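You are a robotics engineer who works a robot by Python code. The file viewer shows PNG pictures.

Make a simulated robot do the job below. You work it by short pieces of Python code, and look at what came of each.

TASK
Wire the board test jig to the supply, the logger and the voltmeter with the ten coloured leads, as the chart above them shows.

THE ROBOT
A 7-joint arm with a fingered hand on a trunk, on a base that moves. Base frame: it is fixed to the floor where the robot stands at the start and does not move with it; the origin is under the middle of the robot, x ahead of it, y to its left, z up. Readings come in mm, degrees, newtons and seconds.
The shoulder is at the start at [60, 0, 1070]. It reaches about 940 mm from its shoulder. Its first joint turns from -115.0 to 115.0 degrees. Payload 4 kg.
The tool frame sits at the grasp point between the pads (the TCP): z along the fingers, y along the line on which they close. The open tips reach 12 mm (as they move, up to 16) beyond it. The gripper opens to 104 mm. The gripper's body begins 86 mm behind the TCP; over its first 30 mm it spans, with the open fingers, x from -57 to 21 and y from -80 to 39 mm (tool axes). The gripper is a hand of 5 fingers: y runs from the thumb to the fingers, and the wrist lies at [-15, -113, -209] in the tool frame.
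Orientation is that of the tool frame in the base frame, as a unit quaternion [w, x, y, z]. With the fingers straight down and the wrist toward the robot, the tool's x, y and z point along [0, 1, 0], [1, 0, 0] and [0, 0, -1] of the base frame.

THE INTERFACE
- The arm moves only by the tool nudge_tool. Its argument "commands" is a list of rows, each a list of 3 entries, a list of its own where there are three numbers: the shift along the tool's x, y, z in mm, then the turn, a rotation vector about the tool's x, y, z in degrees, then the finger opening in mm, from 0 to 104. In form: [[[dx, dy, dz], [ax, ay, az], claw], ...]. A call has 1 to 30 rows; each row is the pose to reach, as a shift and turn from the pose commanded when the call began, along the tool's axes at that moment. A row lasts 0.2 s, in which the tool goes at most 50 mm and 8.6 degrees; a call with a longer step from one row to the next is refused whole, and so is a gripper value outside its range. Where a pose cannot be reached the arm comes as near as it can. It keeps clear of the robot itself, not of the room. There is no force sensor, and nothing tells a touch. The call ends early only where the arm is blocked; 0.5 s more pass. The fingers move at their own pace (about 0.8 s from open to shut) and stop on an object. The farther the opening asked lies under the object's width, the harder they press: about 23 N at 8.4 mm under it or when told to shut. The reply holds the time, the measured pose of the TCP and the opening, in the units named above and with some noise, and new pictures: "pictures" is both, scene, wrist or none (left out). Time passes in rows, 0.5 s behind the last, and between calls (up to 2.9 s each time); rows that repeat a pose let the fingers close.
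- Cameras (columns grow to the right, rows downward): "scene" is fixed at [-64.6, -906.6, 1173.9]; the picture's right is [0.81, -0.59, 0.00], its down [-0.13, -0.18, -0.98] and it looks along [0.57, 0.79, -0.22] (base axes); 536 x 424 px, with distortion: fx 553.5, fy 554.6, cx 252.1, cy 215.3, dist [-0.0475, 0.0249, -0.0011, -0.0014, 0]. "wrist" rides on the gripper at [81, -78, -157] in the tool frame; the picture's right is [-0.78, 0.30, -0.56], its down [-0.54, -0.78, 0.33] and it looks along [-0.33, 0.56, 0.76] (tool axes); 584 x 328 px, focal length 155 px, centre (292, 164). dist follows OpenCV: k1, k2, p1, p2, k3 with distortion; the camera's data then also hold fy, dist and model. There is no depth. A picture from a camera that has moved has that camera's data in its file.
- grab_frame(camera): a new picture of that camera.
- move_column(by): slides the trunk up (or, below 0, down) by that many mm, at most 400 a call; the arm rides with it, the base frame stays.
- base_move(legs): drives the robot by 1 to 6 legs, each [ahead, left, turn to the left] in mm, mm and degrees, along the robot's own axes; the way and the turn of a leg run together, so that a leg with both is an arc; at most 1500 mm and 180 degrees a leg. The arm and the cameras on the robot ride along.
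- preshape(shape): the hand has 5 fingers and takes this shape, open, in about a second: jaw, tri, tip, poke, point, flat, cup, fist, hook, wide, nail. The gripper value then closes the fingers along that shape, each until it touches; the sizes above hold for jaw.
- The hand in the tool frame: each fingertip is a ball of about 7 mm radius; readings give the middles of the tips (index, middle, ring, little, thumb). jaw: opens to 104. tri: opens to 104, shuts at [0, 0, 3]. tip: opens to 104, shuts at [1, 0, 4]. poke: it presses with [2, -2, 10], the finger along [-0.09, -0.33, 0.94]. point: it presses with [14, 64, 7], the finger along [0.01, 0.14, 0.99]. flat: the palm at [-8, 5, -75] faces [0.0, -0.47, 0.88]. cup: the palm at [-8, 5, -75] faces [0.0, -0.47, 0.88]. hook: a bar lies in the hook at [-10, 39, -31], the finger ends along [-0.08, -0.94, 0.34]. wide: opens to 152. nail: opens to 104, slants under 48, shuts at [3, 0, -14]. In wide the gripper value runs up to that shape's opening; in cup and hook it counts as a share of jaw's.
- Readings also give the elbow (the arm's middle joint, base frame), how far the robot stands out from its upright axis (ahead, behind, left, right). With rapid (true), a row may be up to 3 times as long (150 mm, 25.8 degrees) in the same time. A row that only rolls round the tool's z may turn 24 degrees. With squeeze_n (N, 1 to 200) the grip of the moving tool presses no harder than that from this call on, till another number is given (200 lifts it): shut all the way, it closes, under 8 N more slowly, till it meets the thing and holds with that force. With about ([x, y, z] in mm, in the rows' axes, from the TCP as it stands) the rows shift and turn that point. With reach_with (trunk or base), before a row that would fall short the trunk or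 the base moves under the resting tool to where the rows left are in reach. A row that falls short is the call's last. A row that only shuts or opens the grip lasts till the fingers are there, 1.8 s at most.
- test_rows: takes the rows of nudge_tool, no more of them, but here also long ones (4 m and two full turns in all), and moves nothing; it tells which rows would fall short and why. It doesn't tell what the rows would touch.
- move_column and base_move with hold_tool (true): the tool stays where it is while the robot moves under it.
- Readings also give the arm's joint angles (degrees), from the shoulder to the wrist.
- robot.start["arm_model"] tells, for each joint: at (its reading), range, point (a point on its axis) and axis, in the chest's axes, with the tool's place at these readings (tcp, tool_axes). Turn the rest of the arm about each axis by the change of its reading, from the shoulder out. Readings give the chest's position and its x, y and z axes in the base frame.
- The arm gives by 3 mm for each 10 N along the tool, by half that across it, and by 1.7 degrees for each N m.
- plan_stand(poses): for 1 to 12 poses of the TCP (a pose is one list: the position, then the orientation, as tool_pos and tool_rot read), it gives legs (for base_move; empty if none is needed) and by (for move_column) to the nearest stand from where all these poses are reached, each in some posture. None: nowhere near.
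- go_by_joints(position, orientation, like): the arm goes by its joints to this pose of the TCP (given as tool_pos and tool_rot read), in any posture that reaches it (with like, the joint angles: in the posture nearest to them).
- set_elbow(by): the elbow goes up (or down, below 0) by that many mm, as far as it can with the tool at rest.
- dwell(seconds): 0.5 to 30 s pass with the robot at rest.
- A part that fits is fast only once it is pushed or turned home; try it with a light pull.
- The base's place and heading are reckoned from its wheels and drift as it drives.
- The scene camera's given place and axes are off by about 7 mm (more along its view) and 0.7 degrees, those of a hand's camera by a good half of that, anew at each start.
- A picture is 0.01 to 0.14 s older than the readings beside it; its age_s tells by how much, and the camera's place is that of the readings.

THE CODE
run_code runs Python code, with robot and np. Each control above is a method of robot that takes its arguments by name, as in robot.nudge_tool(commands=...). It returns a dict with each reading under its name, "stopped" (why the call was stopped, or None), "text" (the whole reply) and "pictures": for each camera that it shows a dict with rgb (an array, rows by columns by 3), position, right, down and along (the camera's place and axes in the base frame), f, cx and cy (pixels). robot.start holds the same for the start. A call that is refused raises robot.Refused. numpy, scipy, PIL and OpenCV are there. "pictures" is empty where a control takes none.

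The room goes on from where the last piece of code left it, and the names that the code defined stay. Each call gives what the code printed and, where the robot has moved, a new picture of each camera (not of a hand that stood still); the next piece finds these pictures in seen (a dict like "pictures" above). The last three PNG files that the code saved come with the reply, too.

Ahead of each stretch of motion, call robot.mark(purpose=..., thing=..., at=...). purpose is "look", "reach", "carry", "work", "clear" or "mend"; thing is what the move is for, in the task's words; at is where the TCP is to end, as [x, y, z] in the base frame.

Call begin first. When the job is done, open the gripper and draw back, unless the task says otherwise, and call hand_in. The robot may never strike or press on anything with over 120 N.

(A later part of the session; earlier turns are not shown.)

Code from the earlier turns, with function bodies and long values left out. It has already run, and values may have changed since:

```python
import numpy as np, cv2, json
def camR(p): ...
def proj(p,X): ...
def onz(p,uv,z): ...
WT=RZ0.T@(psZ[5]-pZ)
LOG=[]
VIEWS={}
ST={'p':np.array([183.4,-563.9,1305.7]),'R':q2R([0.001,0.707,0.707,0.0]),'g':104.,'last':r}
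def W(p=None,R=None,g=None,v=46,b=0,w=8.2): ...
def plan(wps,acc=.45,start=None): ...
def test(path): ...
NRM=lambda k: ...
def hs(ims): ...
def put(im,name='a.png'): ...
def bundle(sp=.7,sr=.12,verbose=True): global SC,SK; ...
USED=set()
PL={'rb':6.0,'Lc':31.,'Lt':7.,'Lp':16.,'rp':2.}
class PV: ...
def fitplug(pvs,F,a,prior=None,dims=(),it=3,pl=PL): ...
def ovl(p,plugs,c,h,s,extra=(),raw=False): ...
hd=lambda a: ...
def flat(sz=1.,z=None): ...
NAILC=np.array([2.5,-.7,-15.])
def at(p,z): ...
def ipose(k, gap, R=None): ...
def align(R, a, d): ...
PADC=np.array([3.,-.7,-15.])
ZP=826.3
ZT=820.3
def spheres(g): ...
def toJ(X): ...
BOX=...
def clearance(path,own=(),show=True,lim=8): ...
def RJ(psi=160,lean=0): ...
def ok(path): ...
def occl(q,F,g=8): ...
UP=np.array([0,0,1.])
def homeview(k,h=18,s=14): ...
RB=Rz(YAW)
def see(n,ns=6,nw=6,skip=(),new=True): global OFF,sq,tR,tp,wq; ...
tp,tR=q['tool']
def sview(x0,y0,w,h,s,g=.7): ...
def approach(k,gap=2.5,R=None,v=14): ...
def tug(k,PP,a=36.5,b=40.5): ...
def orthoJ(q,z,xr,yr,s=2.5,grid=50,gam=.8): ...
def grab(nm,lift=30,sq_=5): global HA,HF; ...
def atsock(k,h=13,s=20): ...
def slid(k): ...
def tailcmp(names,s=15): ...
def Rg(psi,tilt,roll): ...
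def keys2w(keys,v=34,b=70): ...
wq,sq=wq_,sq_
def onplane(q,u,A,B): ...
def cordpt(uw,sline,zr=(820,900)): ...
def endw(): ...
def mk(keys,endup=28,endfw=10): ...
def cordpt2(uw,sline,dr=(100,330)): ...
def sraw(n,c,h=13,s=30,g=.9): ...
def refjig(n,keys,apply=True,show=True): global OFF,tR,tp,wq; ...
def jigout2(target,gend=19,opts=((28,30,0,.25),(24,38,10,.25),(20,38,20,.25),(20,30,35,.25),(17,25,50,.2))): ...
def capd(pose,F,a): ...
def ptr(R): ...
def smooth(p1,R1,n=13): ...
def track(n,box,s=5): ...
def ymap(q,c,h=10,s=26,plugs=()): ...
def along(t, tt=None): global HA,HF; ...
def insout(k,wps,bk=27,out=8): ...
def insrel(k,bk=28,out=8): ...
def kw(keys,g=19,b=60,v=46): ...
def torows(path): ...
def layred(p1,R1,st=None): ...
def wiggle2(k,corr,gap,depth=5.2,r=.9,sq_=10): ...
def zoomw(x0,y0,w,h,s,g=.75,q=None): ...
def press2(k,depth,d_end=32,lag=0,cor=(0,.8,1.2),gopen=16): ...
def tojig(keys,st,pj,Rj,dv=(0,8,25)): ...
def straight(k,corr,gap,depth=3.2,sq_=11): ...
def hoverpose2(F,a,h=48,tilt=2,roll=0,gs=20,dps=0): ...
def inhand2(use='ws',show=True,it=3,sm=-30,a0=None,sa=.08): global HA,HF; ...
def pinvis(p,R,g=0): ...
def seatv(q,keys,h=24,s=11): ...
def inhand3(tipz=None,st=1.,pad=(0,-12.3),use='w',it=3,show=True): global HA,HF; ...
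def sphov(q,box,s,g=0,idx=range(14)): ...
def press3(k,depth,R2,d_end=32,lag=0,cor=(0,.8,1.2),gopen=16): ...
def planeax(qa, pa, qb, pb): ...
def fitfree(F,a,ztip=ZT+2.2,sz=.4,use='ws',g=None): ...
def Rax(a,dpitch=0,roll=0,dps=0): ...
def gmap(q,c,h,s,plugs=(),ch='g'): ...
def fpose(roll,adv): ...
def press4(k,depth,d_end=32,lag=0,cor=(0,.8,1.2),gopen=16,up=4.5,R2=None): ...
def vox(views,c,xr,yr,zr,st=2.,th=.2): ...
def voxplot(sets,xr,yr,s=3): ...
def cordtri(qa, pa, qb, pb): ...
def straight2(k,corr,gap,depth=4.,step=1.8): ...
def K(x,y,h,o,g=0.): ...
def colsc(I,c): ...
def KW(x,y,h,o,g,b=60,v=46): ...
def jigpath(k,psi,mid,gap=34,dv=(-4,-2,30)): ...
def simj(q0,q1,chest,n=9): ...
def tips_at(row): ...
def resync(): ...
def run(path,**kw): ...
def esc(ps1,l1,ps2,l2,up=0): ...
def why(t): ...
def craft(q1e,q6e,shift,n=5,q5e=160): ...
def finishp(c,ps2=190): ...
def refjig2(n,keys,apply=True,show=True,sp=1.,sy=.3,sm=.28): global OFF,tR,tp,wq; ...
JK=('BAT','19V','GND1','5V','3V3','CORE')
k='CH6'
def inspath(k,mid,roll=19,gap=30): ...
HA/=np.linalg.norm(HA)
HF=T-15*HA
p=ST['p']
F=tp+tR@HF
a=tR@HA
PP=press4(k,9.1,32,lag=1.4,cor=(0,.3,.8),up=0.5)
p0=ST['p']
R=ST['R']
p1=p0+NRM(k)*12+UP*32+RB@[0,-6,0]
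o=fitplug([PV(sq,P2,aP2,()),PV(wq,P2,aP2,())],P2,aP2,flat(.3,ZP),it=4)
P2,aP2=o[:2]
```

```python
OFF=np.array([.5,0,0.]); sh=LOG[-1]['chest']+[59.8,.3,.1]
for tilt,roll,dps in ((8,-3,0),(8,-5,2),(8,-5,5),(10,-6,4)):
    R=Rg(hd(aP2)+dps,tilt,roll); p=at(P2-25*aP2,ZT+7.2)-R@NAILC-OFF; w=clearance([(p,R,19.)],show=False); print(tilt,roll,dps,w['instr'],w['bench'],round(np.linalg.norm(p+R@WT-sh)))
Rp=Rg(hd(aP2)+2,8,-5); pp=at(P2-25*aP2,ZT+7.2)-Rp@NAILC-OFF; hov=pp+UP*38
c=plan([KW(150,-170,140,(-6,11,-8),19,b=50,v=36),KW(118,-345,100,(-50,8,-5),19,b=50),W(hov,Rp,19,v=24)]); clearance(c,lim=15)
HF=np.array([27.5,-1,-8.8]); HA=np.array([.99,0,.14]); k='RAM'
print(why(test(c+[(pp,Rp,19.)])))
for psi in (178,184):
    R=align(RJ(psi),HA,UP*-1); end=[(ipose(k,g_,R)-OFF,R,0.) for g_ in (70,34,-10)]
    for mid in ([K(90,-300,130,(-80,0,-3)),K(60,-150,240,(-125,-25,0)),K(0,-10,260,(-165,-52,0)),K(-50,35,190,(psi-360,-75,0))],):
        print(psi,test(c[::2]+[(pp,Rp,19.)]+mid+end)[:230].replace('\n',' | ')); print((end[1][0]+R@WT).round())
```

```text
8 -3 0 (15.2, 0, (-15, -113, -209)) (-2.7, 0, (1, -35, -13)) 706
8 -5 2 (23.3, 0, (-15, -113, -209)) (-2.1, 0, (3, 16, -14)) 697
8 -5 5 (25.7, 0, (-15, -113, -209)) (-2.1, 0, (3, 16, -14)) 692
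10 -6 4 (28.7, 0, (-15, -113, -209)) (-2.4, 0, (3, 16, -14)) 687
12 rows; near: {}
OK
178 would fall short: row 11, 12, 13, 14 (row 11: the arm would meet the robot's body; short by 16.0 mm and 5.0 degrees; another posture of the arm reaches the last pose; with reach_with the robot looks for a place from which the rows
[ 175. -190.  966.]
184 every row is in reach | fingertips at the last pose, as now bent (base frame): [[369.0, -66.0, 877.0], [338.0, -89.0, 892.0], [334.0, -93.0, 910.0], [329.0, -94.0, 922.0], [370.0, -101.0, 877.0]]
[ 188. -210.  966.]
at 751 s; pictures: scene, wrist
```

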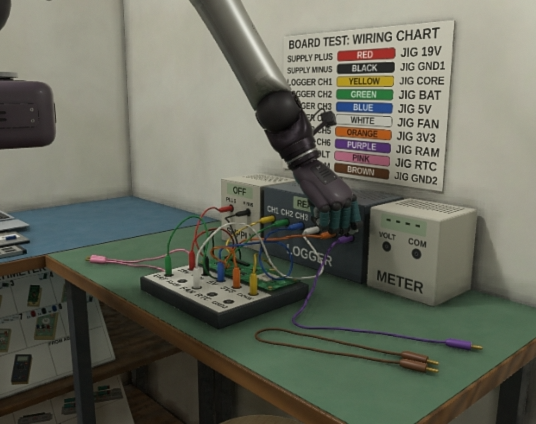

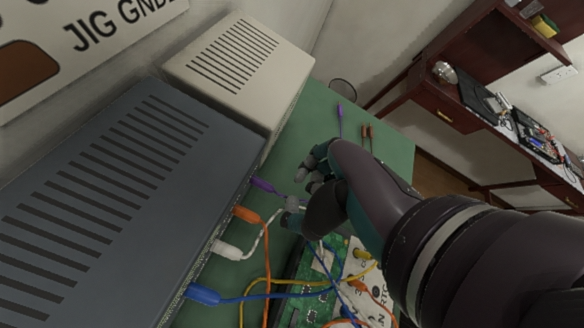

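```python
Rp=Rg(hd(aP2)+4,9,-5); pp=at(P2-25*aP2,ZT+7.2)-Rp@NAILC-OFF; hov=pp+UP*36
c=plan([KW(150,-170,140,(-6,11,-8),19,b=50,v=36),KW(118,-345,100,(-48,9,-5),19,b=50),W(hov,Rp,19,v=24)]); ok(c+[(pp,Rp,19.)])
robot.mark(purpose='reach',thing='purple plug (second)',at=[float(v) for v in pp])
run(c)
see('q_h',6,7)
o=fitplug([PV(wq,P2,aP2,occl(wq,P2,19))],P2,aP2,flat(.3,ZP),it=3); P2w,aP2w=o[:2]; print(toJ(P2w),hd(aP2w),o[3],o[4],'vs scene',toJ(P2))
put(hs([ovl(wq,[(P2w,aP2w)],P2-8*aP2,24,11),ovl(sq,[(P2w,aP2w)],P2-8*aP2,22,12)]))
```

```text
t=754.2 cmd=[ 581.1 -486.2  848.3] d=[-0.2  0.8 -0.7] dr=[-0.1  0.   0.2] gw=18.9 idx=[  3.   16.6 -13.9] th=[  3.2 -17.3 -14.9] q=[ 23  96 -15  29 -18  68 134] ch=1290.7 
q_h OFF [ 0.4  0.5 -0.3] dR [-0.   0.   0.4] nsock 0 vents []
[ 124.78 -400.97  -19.72] -60.11258832710661 [0.27 0.28 0.3  0.32 0.24] [5.8] vs scene [ 125.02 -401.46  -19.92]
at 754 s; pictures: scene, wrist, a.png
```

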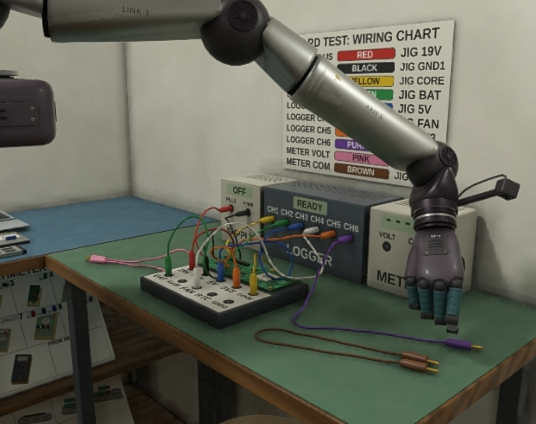

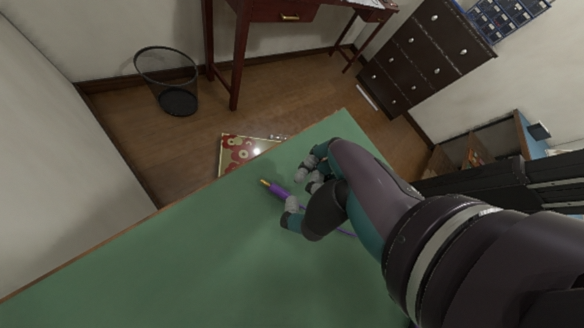

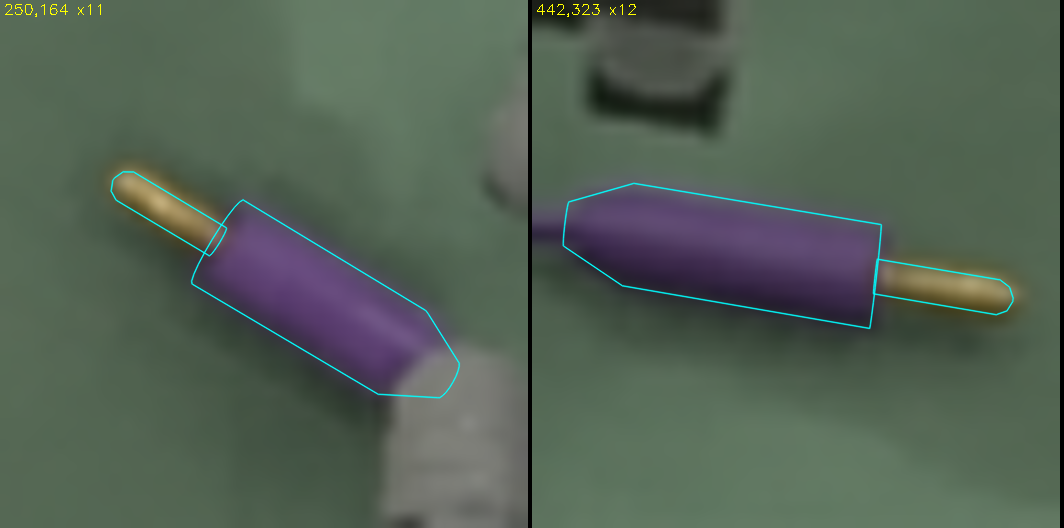

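```python
P2,aP2=P2w,aP2w
Rp=Rg(hd(aP2)+3.5,9,-4.5); pp=at(P2-24.7*aP2,ZT+6.7)-Rp@NAILC-OFF
path=plan([W(pp+UP*8,Rp,19,v=14,b=2),W(pp,Rp,19,v=4)]); ok(path); run(path)
GSU=24.7; grab('q_g',lift=30)
HF=np.array([27.5,-1,-8.8]); HA=np.array([.99,0,.14])
F,a=inhand2(a0=HA.copy())
```

```text
t=755.6 cmd=[ 580.7 -486.7  812.1] d=[0.7 1.6 1.8] dr=[-0.3 -0.   0.3] gw=19.2 idx=[  2.5  16.2 -14.1] th=[  3.2 -17.3 -14.9] q=[ 24 104 -15  17 -18  71 134] ch=1290.8 
t=757.1 cmd=[ 580.7 -486.7  812.1] d=[-0.2  0.2  0.7] dr=[-0.3  0.1  0.2] gw=9.9 idx=[  2.4  10.6 -14.9] th=[  2.6 -12.9 -15.2] q=[ 24 104 -15  17 -18  71 134] ch=1290.7 
t=758.4 cmd=[ 580.7 -486.7  842.1] d=[0.6 0.2 0.2] dr=[-0.2 -0.2  0.2] gw=8.7 idx=[  3.1  10.4 -13.8] th=[  3.5 -13.8 -15.3] q=[ 23  97 -16  27 -17  68 134] ch=1290.7 
q_g OFF [1.6 0.3 0.5] dR [-0.2 -0.1  0.4] nsock 0 vents []
HF [26.17 -0.33 -8.73] HA [ 0.99 -0.01  0.13] tip [41.03 -0.53 -6.71] at pads [  3.    -0.03 -11.87] sd [0.19 0.16 0.26 0.34 0.5 ] [7.3, 7.2]
at 758 s; pictures: scene, wrist, a.png
```

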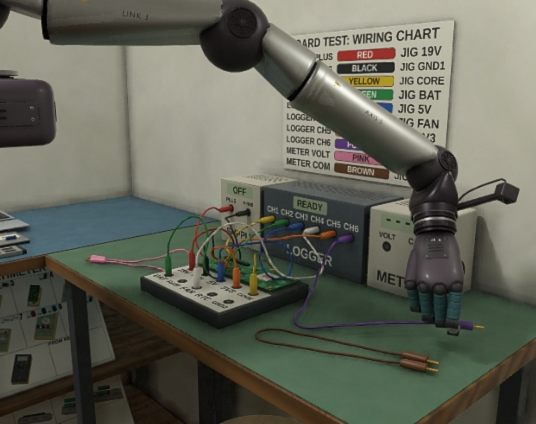

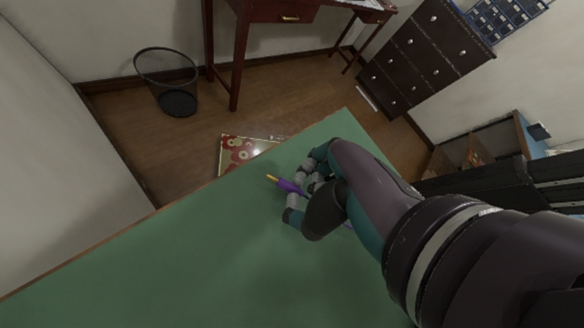

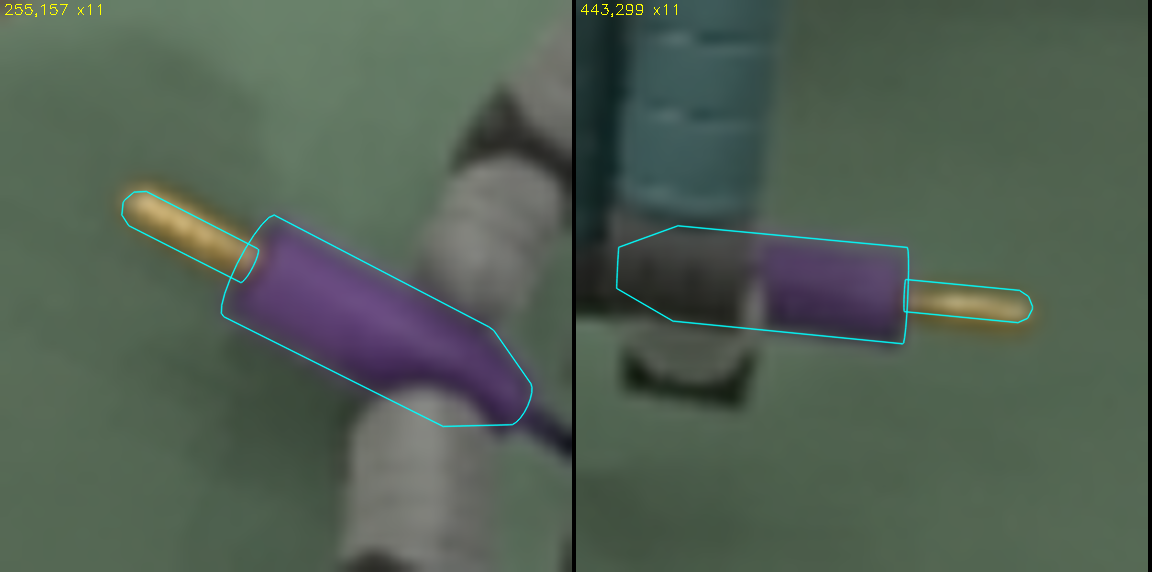

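```python
import inspect
print(JK,USED,list(VIEWS)[-6:])
put(np.clip(sq['rgbf'],0,255).astype(np.uint8),'a.png')
put(cv2.resize(np.clip(wq['rgbf'],0,255).astype(np.uint8),None,fx=2,fy=2,interpolation=cv2.INTER_CUBIC),'b.png')
put(sview(200,130,536,380,4) if False else cv2.resize(np.clip(sq['rgbf'][120:400,100:536],0,255).astype(np.uint8),None,fx=3,fy=3,interpolation=cv2.INTER_CUBIC),'a.png')
```

```text
('BAT', '19V', 'GND1', '5V', '3V3', 'CORE') {'FAN', 'CORE', 'CH5', 'BAT', 'CH2', 'GND1', 'CH3', '5V', 'MINUS', 'PLUS', '19V', 'CH6', 'CH4', 'CH1', '3V3'} ['p_b', 'p_c', 'p_p', 'p_r', 'q_h', 'q_g']
at 758 s; pictures: b.png, a.png
```

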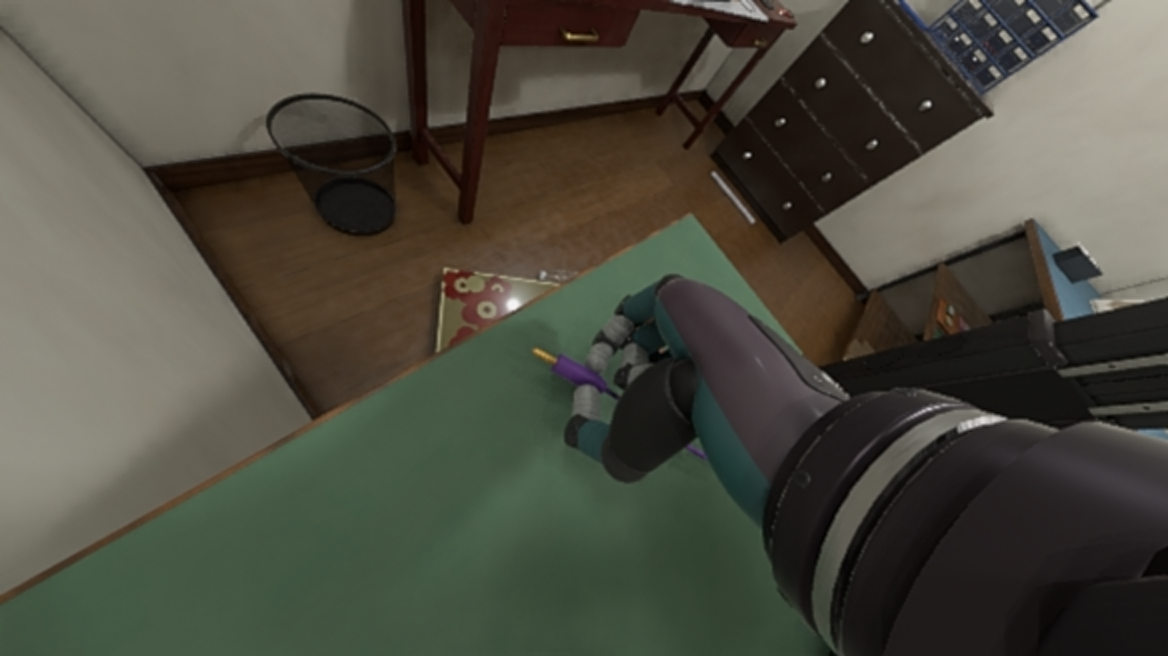

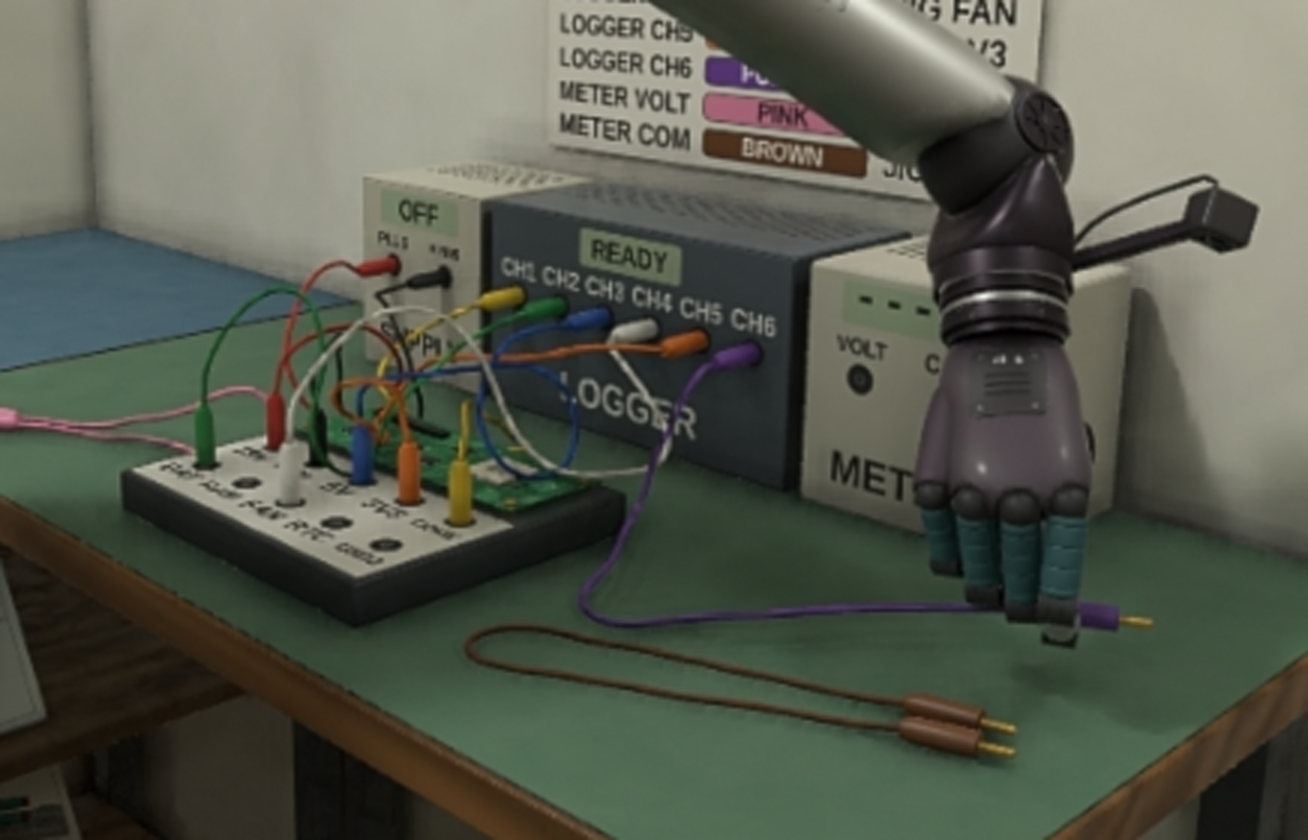

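```python
k='RAM'
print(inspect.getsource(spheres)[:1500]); print(BOX)
for psi in (170,175,180,184,188,192):
    Rj=align(RJ(psi),HA,-NRM(k)); out=[]
    for gap,g in ((2.5,0),(-8.5,0),(-8.5,16),(-15,0),(-15,20)):
        w=clearance([(ipose(k,gap,Rj)-OFF,Rj,g)],show=False); out.append({n:w[n][0] for n in ('BAT','FAN','GND1')})
    print(psi,ptr(Rj),out)
```

```text
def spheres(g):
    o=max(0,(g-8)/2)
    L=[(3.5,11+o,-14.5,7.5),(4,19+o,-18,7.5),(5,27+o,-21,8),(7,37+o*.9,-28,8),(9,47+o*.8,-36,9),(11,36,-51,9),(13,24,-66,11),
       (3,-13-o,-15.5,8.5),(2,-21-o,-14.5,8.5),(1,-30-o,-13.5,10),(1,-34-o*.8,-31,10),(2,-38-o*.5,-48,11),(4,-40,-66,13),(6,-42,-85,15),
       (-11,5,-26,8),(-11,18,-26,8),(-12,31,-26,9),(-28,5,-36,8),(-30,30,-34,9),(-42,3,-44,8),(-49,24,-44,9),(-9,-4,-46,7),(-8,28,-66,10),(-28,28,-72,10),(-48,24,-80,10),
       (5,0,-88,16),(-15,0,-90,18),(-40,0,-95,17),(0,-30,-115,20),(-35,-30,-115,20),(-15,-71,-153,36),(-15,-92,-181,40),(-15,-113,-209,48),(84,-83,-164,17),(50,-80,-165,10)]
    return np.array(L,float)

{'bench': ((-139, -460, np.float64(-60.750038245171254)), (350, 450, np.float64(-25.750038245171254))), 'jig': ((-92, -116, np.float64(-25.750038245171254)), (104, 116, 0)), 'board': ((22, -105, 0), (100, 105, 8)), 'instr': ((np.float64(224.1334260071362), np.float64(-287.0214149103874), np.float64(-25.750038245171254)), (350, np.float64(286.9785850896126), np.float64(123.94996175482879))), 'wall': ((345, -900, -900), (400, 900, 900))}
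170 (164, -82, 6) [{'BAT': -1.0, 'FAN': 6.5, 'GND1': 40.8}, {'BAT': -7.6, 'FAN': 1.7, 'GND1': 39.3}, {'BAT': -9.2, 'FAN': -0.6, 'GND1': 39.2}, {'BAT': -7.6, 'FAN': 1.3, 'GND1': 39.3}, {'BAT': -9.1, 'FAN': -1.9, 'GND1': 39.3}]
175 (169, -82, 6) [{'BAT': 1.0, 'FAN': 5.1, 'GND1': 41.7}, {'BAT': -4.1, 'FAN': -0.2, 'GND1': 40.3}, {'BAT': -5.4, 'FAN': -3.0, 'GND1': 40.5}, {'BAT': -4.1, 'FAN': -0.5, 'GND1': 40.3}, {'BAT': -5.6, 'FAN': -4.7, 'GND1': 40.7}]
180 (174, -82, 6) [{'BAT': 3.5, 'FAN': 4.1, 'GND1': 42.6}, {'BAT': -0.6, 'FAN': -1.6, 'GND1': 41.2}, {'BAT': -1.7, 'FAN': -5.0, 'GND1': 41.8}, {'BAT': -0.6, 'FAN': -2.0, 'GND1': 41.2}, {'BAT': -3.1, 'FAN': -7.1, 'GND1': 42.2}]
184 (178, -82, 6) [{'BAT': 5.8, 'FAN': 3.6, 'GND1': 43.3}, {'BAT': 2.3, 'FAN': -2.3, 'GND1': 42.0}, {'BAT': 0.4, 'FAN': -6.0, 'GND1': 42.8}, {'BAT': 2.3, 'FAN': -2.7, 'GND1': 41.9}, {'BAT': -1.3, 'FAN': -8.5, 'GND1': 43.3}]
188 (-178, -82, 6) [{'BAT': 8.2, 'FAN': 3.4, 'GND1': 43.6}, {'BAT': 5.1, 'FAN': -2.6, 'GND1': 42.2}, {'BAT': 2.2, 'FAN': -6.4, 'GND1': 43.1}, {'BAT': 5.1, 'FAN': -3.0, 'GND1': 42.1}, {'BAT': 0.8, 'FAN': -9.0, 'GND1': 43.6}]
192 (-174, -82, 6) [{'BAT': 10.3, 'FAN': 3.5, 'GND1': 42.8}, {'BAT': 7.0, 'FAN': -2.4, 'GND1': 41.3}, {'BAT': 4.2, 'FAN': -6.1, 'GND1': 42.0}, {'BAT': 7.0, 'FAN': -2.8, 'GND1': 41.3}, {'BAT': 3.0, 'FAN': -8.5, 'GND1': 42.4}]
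at 758 s; pictures: none, as the robot has not moved
```

```python
print(PL,PADC,NAILC)
S_=spheres(0); im=zoomw(255,140,100,100,9); C=tp+S_[:14,:3]@tR.T; uv=proj(wq,C); dep=(C-wq['position'])@camR(wq)[:,2]
for u,d,r in zip(uv,dep,S_[:14,3]): cv2.circle(im,tuple(((u-[255,140])*9).astype(int).tolist()),int(155*r/d*9),(255,255,0),1)
put(im)
for psi in (176,180,184,190,200,210,220):
    Rj=align(RJ(psi),HA,-NRM(k)); out=[]
    for gap,g in ((-4,0),(-6,0),(-8.5,0),(-6,14)):
        w=clearance([(ipose(k,gap,Rj)-OFF,Rj,g)],show=False); out.append([w[n][0] for n in ('BAT','FAN')])
    print(psi,out,w['FAN'][2],w['BAT'][2])
```

```text
{'rb': 6.0, 'Lc': 27.5, 'Lt': 7.0, 'Lp': 15.0, 'rp': 2.0} [  3.   -0.7 -15. ] [  2.5  -0.7 -15. ]
176 [[-2.4, 1.1], [-3.1, 0.2], [-3.4, -0.5], [-4.1, -1.9]] (1, -33, -13) (7, 39, -28)
180 [[0.2, 0.1], [-0.3, -0.8], [-0.6, -1.6], [-1.2, -3.2]] (1, -33, -13) (7, 39, -28)
184 [[2.9, -0.6], [2.5, -1.5], [2.3, -2.3], [1.6, -4.1]] (1, -33, -13) (5, 30, -21)
190 [[6.9, -0.8], [6.5, -1.7], [6.2, -2.6], [4.3, -4.4]] (1, -33, -13) (5, 30, -21)
200 [[11.3, -0.8], [10.9, -2.1], [10.7, -3.4], [9.3, -3.3]] (1, -36, -31) (5, 30, -21)
210 [[16.1, -4.5], [15.8, -6.2], [15.6, -8.2], [14.7, -7.3]] (1, -36, -31) (5, 30, -21)
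220 [[21.0, -4.3], [20.7, -6.0], [20.5, -8.0], [20.0, -6.1]] (1, -36, -31) (4, 22, -18)
at 758 s; pictures: a.png
```

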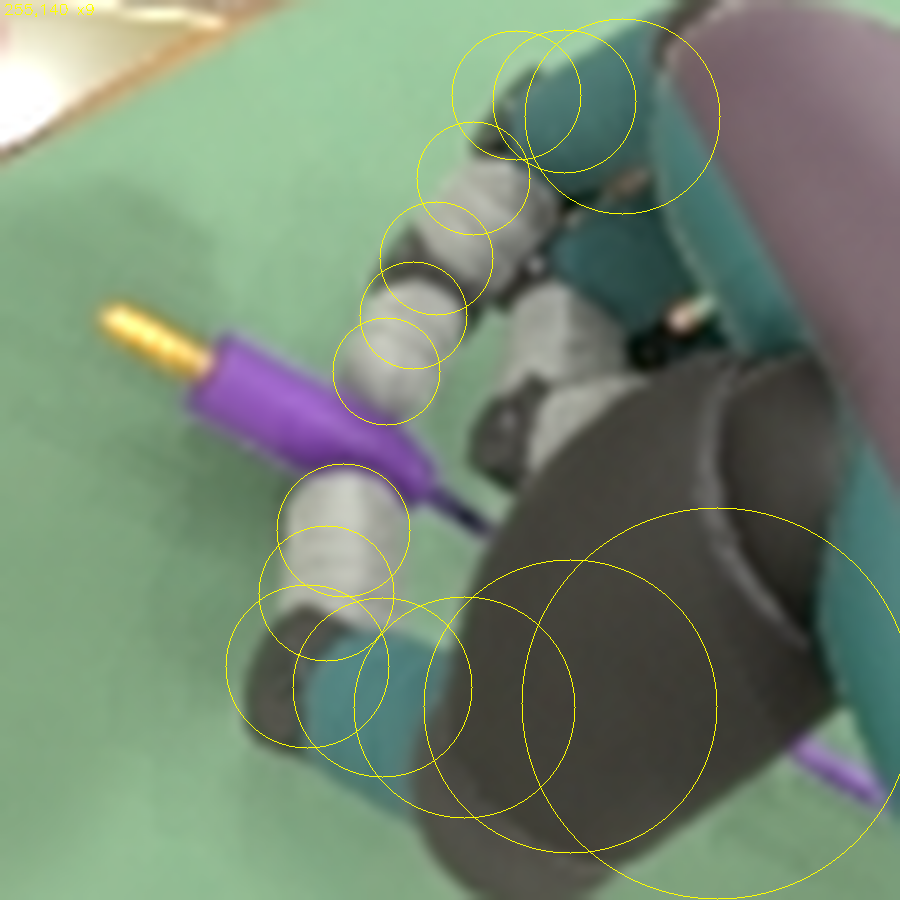

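```python
def jp(k,psi,mid,gap=34,dv=(-4,-2,30)):
    Rj=align(RJ(psi),HA,-NRM(k)); pj=ipose(k,gap,Rj)-OFF
    w=[KW(*m,0,b=70,v=36) for m in mid]; w[0]['v']=26; w[0]['b']=40
    return plan(w+[W(pj+RB@np.array(dv,float),Rj,0,v=30,b=18),W(pj,Rj,0,v=14)])
C={}
for nm,mid,dv in [('a',[(90,-300,130,(-80,0,-3)),(60,-150,240,(-125,-25,0)),(0,-10,250,(-165,-52,0)),(-62,38,190,(-176,-75,0))],(-14,0,32)),
                  ('b',[(90,-300,130,(-80,0,-3)),(50,-150,230,(-125,-25,0)),(-15,-20,230,(-165,-55,0)),(-66,38,175,(-178,-77,0))],(-16,0,28)),
                  ('c',[(90,-300,130,(-80,0,-3)),(50,-150,230,(-125,-25,0)),(-15,-20,220,(-165,-55,0)),(-60,38,170,(-176,-77,0))],(-12,0,25))]:
    path=jp(k,179,mid,34,dv); C[nm]=path; print(nm,len(path),why(test(path))); clearance(path[2:],lim=15)
```

```text
a 25 row 21: the arm would meet the robot's body
23 rows; near: {}
b 25 OK
23 rows; near: {}
c 24 OK
22 rows; near: {}
at 758 s; pictures: scene, wrist
```

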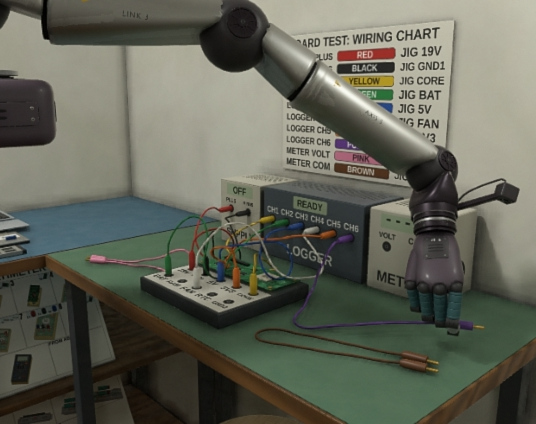

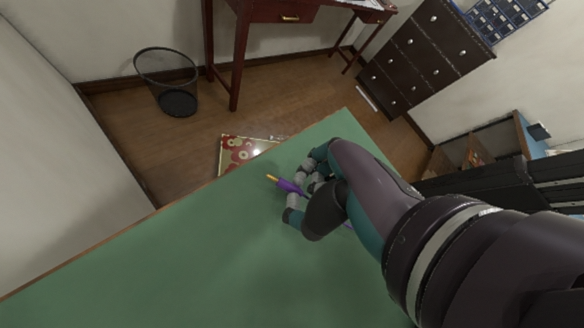

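```python
path=C['b']; Rj=path[-1][1]
print(why(test(path+[(ipose(k,g_,Rj)-OFF,Rj,0.) for g_ in (10,-8,-15)])))
robot.mark(purpose='carry',thing='purple plug to jig socket RAM',at=[float(v) for v in path[-1][0]])
run(path,squeeze_n=10)
see('q_j',6,7); print(LOG[-1].keys())
JK=('BAT','FAN','19V','GND1','5V','3V3','CORE')
refjig2('q_j',JK)
put(hs([zoomw(150,60,300,220,3),sview(120,160,190,150,4)]),'b.png')
inhand2()
```

```text
OK
t=765.2 cmd=[382.9 -84.7 920. ] d=[ 0.1 -0.   1.3] dr=[-0.   0.3 -0.1] gw=7.4 idx=[  3.1  10.4 -13.8] th=[  3.5 -13.8 -15.3] q=[ 38  97  -1 118 106  95  62] ch=1289.8 
q_j OFF [-0.7  0.3  0. ] dR [-0.   0.3  0.1] nsock 1 vents []
dict_keys(['cp', 'cR', 'g', 'p', 'R', 'gw', 'ft', 'q', 'chest', 'clock'])
q_j seen [('BAT', np.float64(0.93)), ('FAN', np.float64(0.69)), ('19V', np.float64(0.24)), ('GND1', np.float64(0.05)), ('5V', np.float64(0.74)), ('3V3', np.float64(0.83)), ('CORE', np.float64(0.76))] -> dx,dy,yaw [-0.28 -0.73  0.09]
q_j left [('BAT', np.float64(0.48)), ('FAN', np.float64(-0.02)), ('19V', np.float64(-0.19)), ('GND1', np.float64(-0.5)), ('5V', np.float64(0.1)), ('3V3', np.float64(0.2)), ('CORE', np.float64(0.15))]
OFF [-0.88 -0.46  0.04]
HF [26.11 -0.78 -8.5 ] HA [ 0.99 -0.03  0.11] tip [41.02 -1.29 -6.88] at pads [  3.     0.01 -11.02] sd [0.52 0.35 0.35 0.45 0.55] [14.8, 5.3]
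at 765 s; pictures: scene, wrist, c.png, b.png, a.png
```

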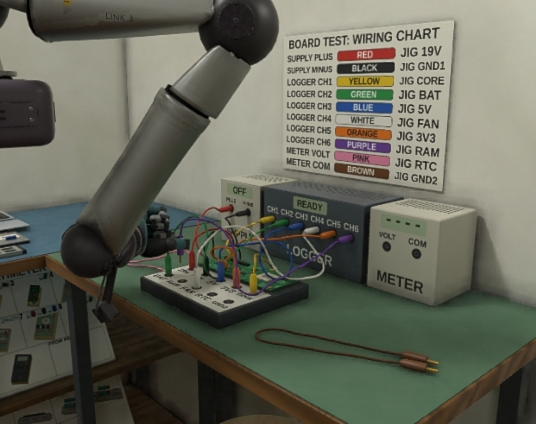

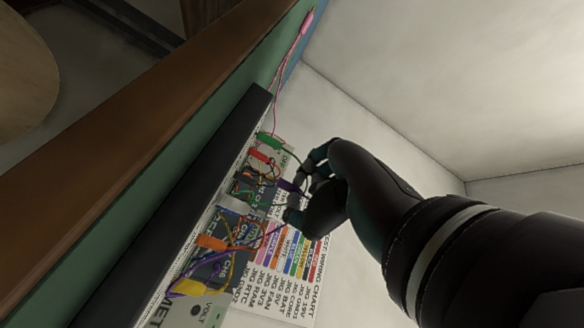

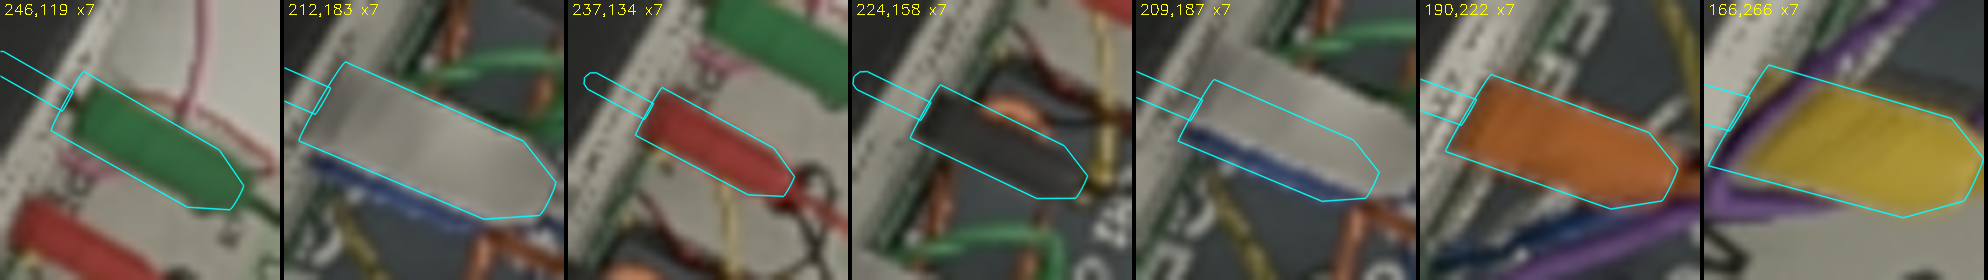

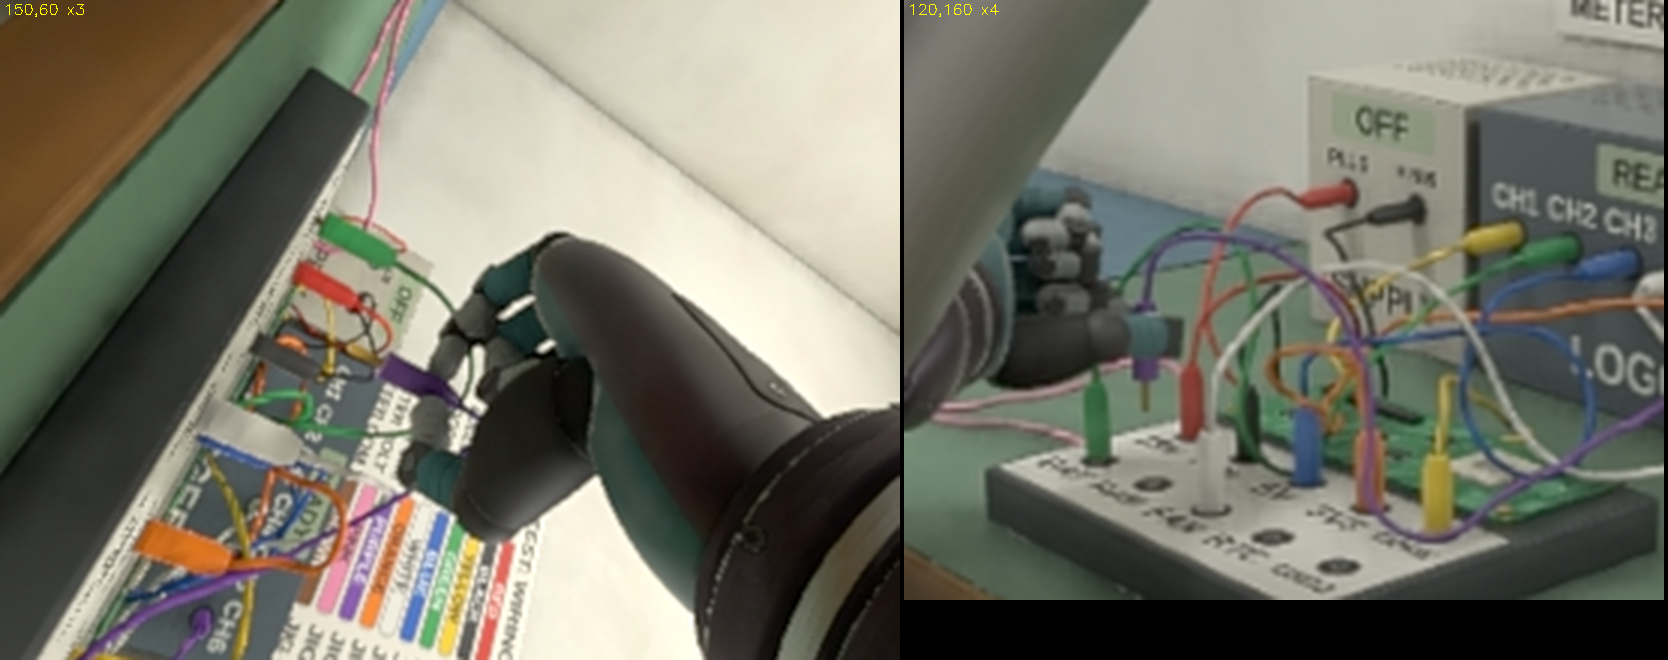

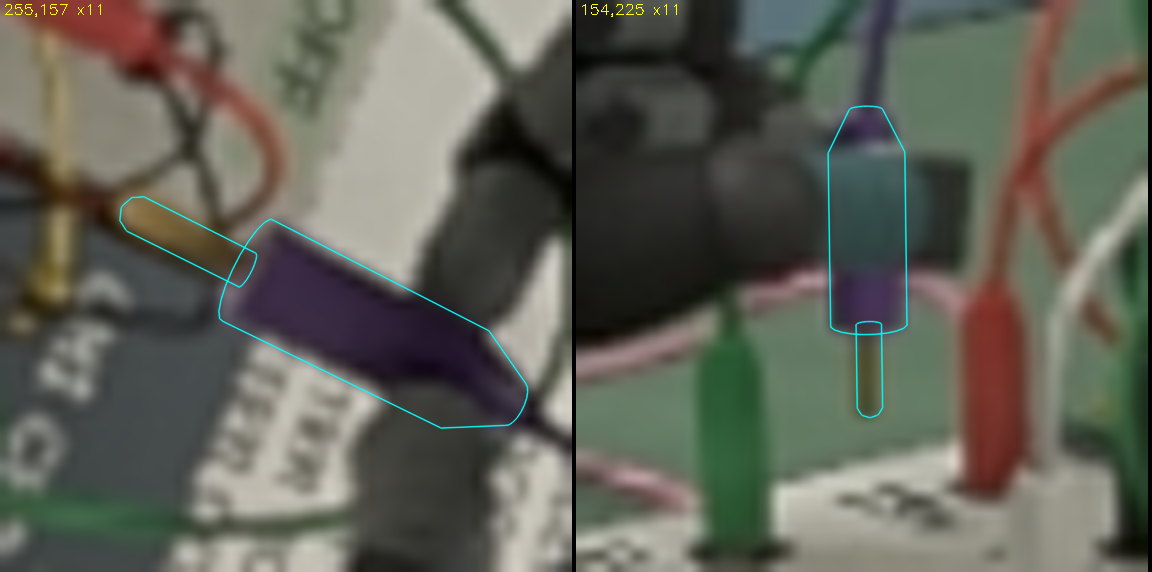

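```python
robot.mark(purpose='carry',thing='purple plug to jig socket RAM',at=[float(v) for v in ipose(k,2.5,ST['R'])])
approach(k,2.5)
see('q_k',8,8); refjig2('q_k',('BAT','FAN','19V','GND1','3V3'))
inhand2(show=False); atsock(k)
put(hs([sraw('q_k',SK[k]+6*NRM(k)),sraw('q_j',SK[k]+6*NRM(k))]),'b.png')
```

```text
4 rows; near: {'FAN': (4.0, 3, (1, -30, -13)), 'BAT': (3.8, 3, (7, 37, -28))}
t=766.5 cmd=[384.5 -83.9 889.3] d=[-0.5  0.6  0.9] dr=[0.  0.3 0. ] gw=7.4 idx=[  3.1  10.4 -13.8] th=[  3.5 -13.8 -15.3] q=[ 38 102   0 112 105  96  63] ch=1289.8 
q_k OFF [-1.9  0.9  0. ] dR [-0.   0.3  0.3] nsock 0 vents []
q_k seen [('BAT', np.float64(1.37)), ('FAN', np.float64(0.69)), ('19V', np.float64(1.27)), ('GND1', np.float64(0.31)), ('3V3', np.float64(0.68))] -> dx,dy,yaw [ 1.04 -0.62 -0.04]
q_k left [('BAT', np.float64(0.26)), ('FAN', np.float64(0.02)), ('19V', np.float64(0.28)), ('GND1', np.float64(-0.41)), ('3V3', np.float64(0.21))]
OFF [-0.84  0.41  0.05]
HF [25.8  -1.05 -9.26] HA [ 0.99 -0.04  0.1 ] tip [40.71 -1.66 -7.7 ] at pads [  3.    -0.12 -11.65] sd [0.45 0.36 0.28 0.44 0.59] [13.9, 11.9]
tip-mouth [-0.88  0.52  2.95]
mouth px [267. 376.] tip px [254. 345.]
at 766 s; pictures: scene, wrist, c.png, a.png, b.png
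```

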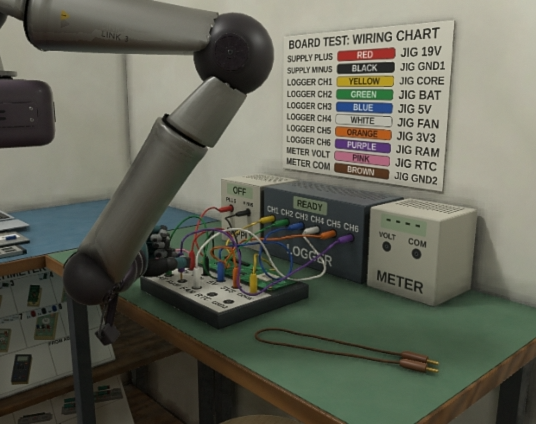

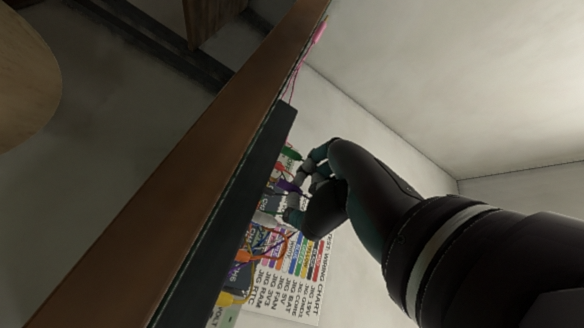

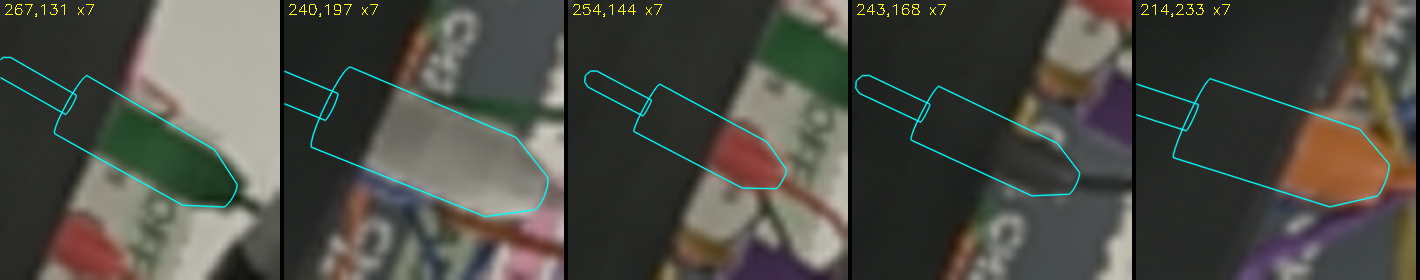

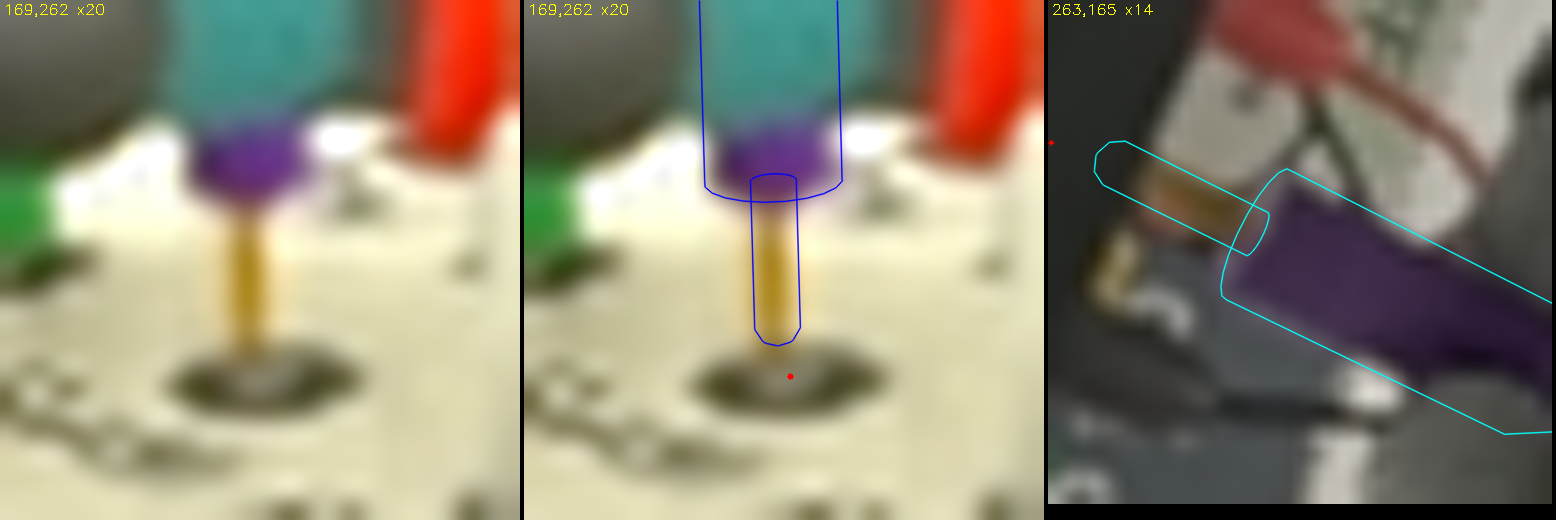

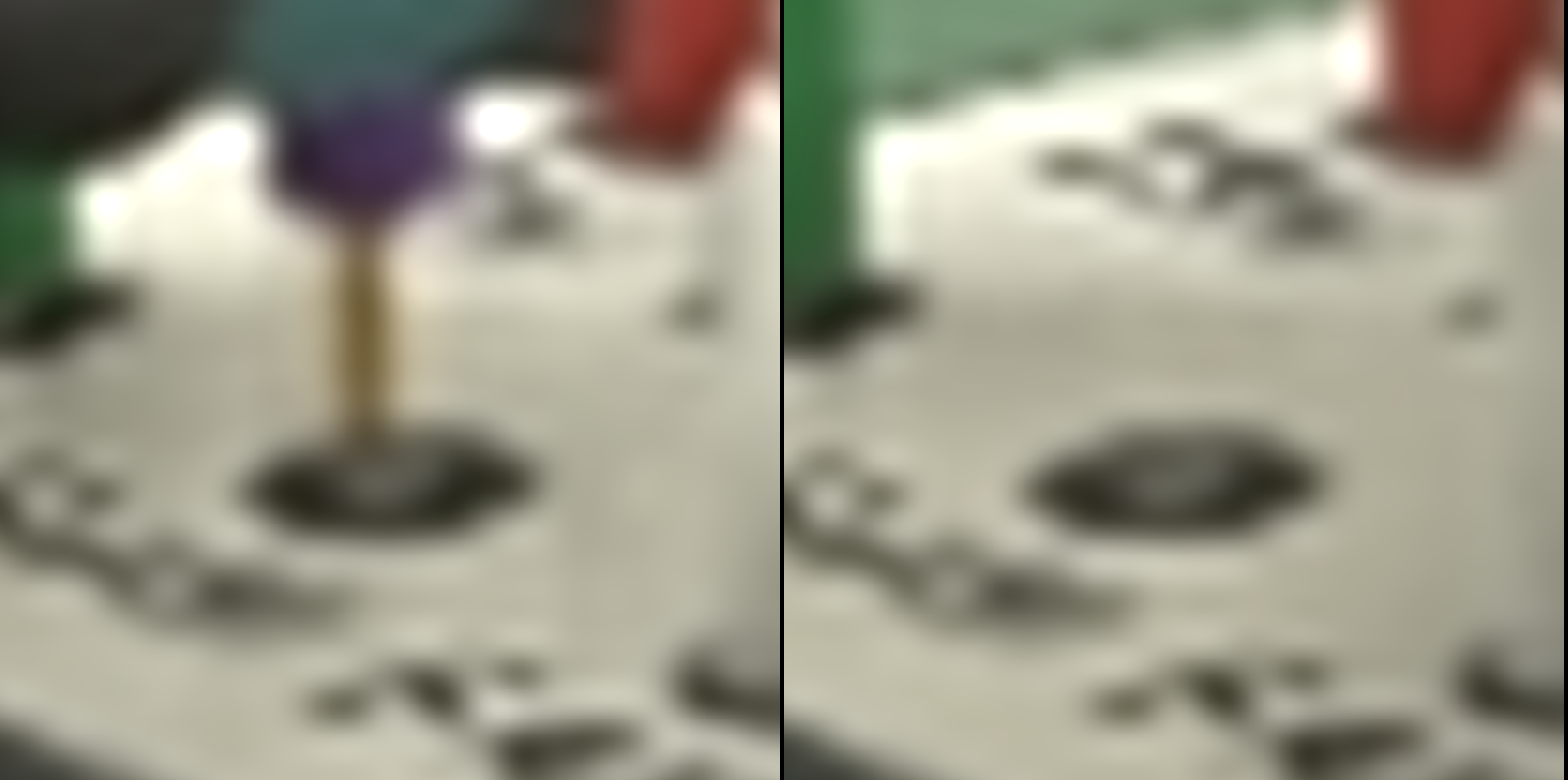

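```python
straight2(k,(1.3,-.35,0),2.6,4.0)
see('q_l',8,8)
put(hs([sraw('q_k',SK[k]+8*NRM(k)),sraw('q_l',SK[k]+8*NRM(k))]),'b.png'); put(tailcmp(['q_k','q_l']))
```

```text
t=767.9 cmd=[385.8 -84.1 882.7] d=[-1.5 -0.4  1.1] dr=[ 0.1  0.3 -0.1] gw=7.4 idx=[  3.1  10.4 -13.8] th=[  1.6 -13.2 -15.7] q=[ 39 103   0 110 105  95  63] ch=1289.8 
q_l OFF [-1.9  0.2 -0.2] dR [-0.   0.3  0.1] nsock 0 vents []
at 768 s; pictures: scene, wrist, b.png, a.png
```

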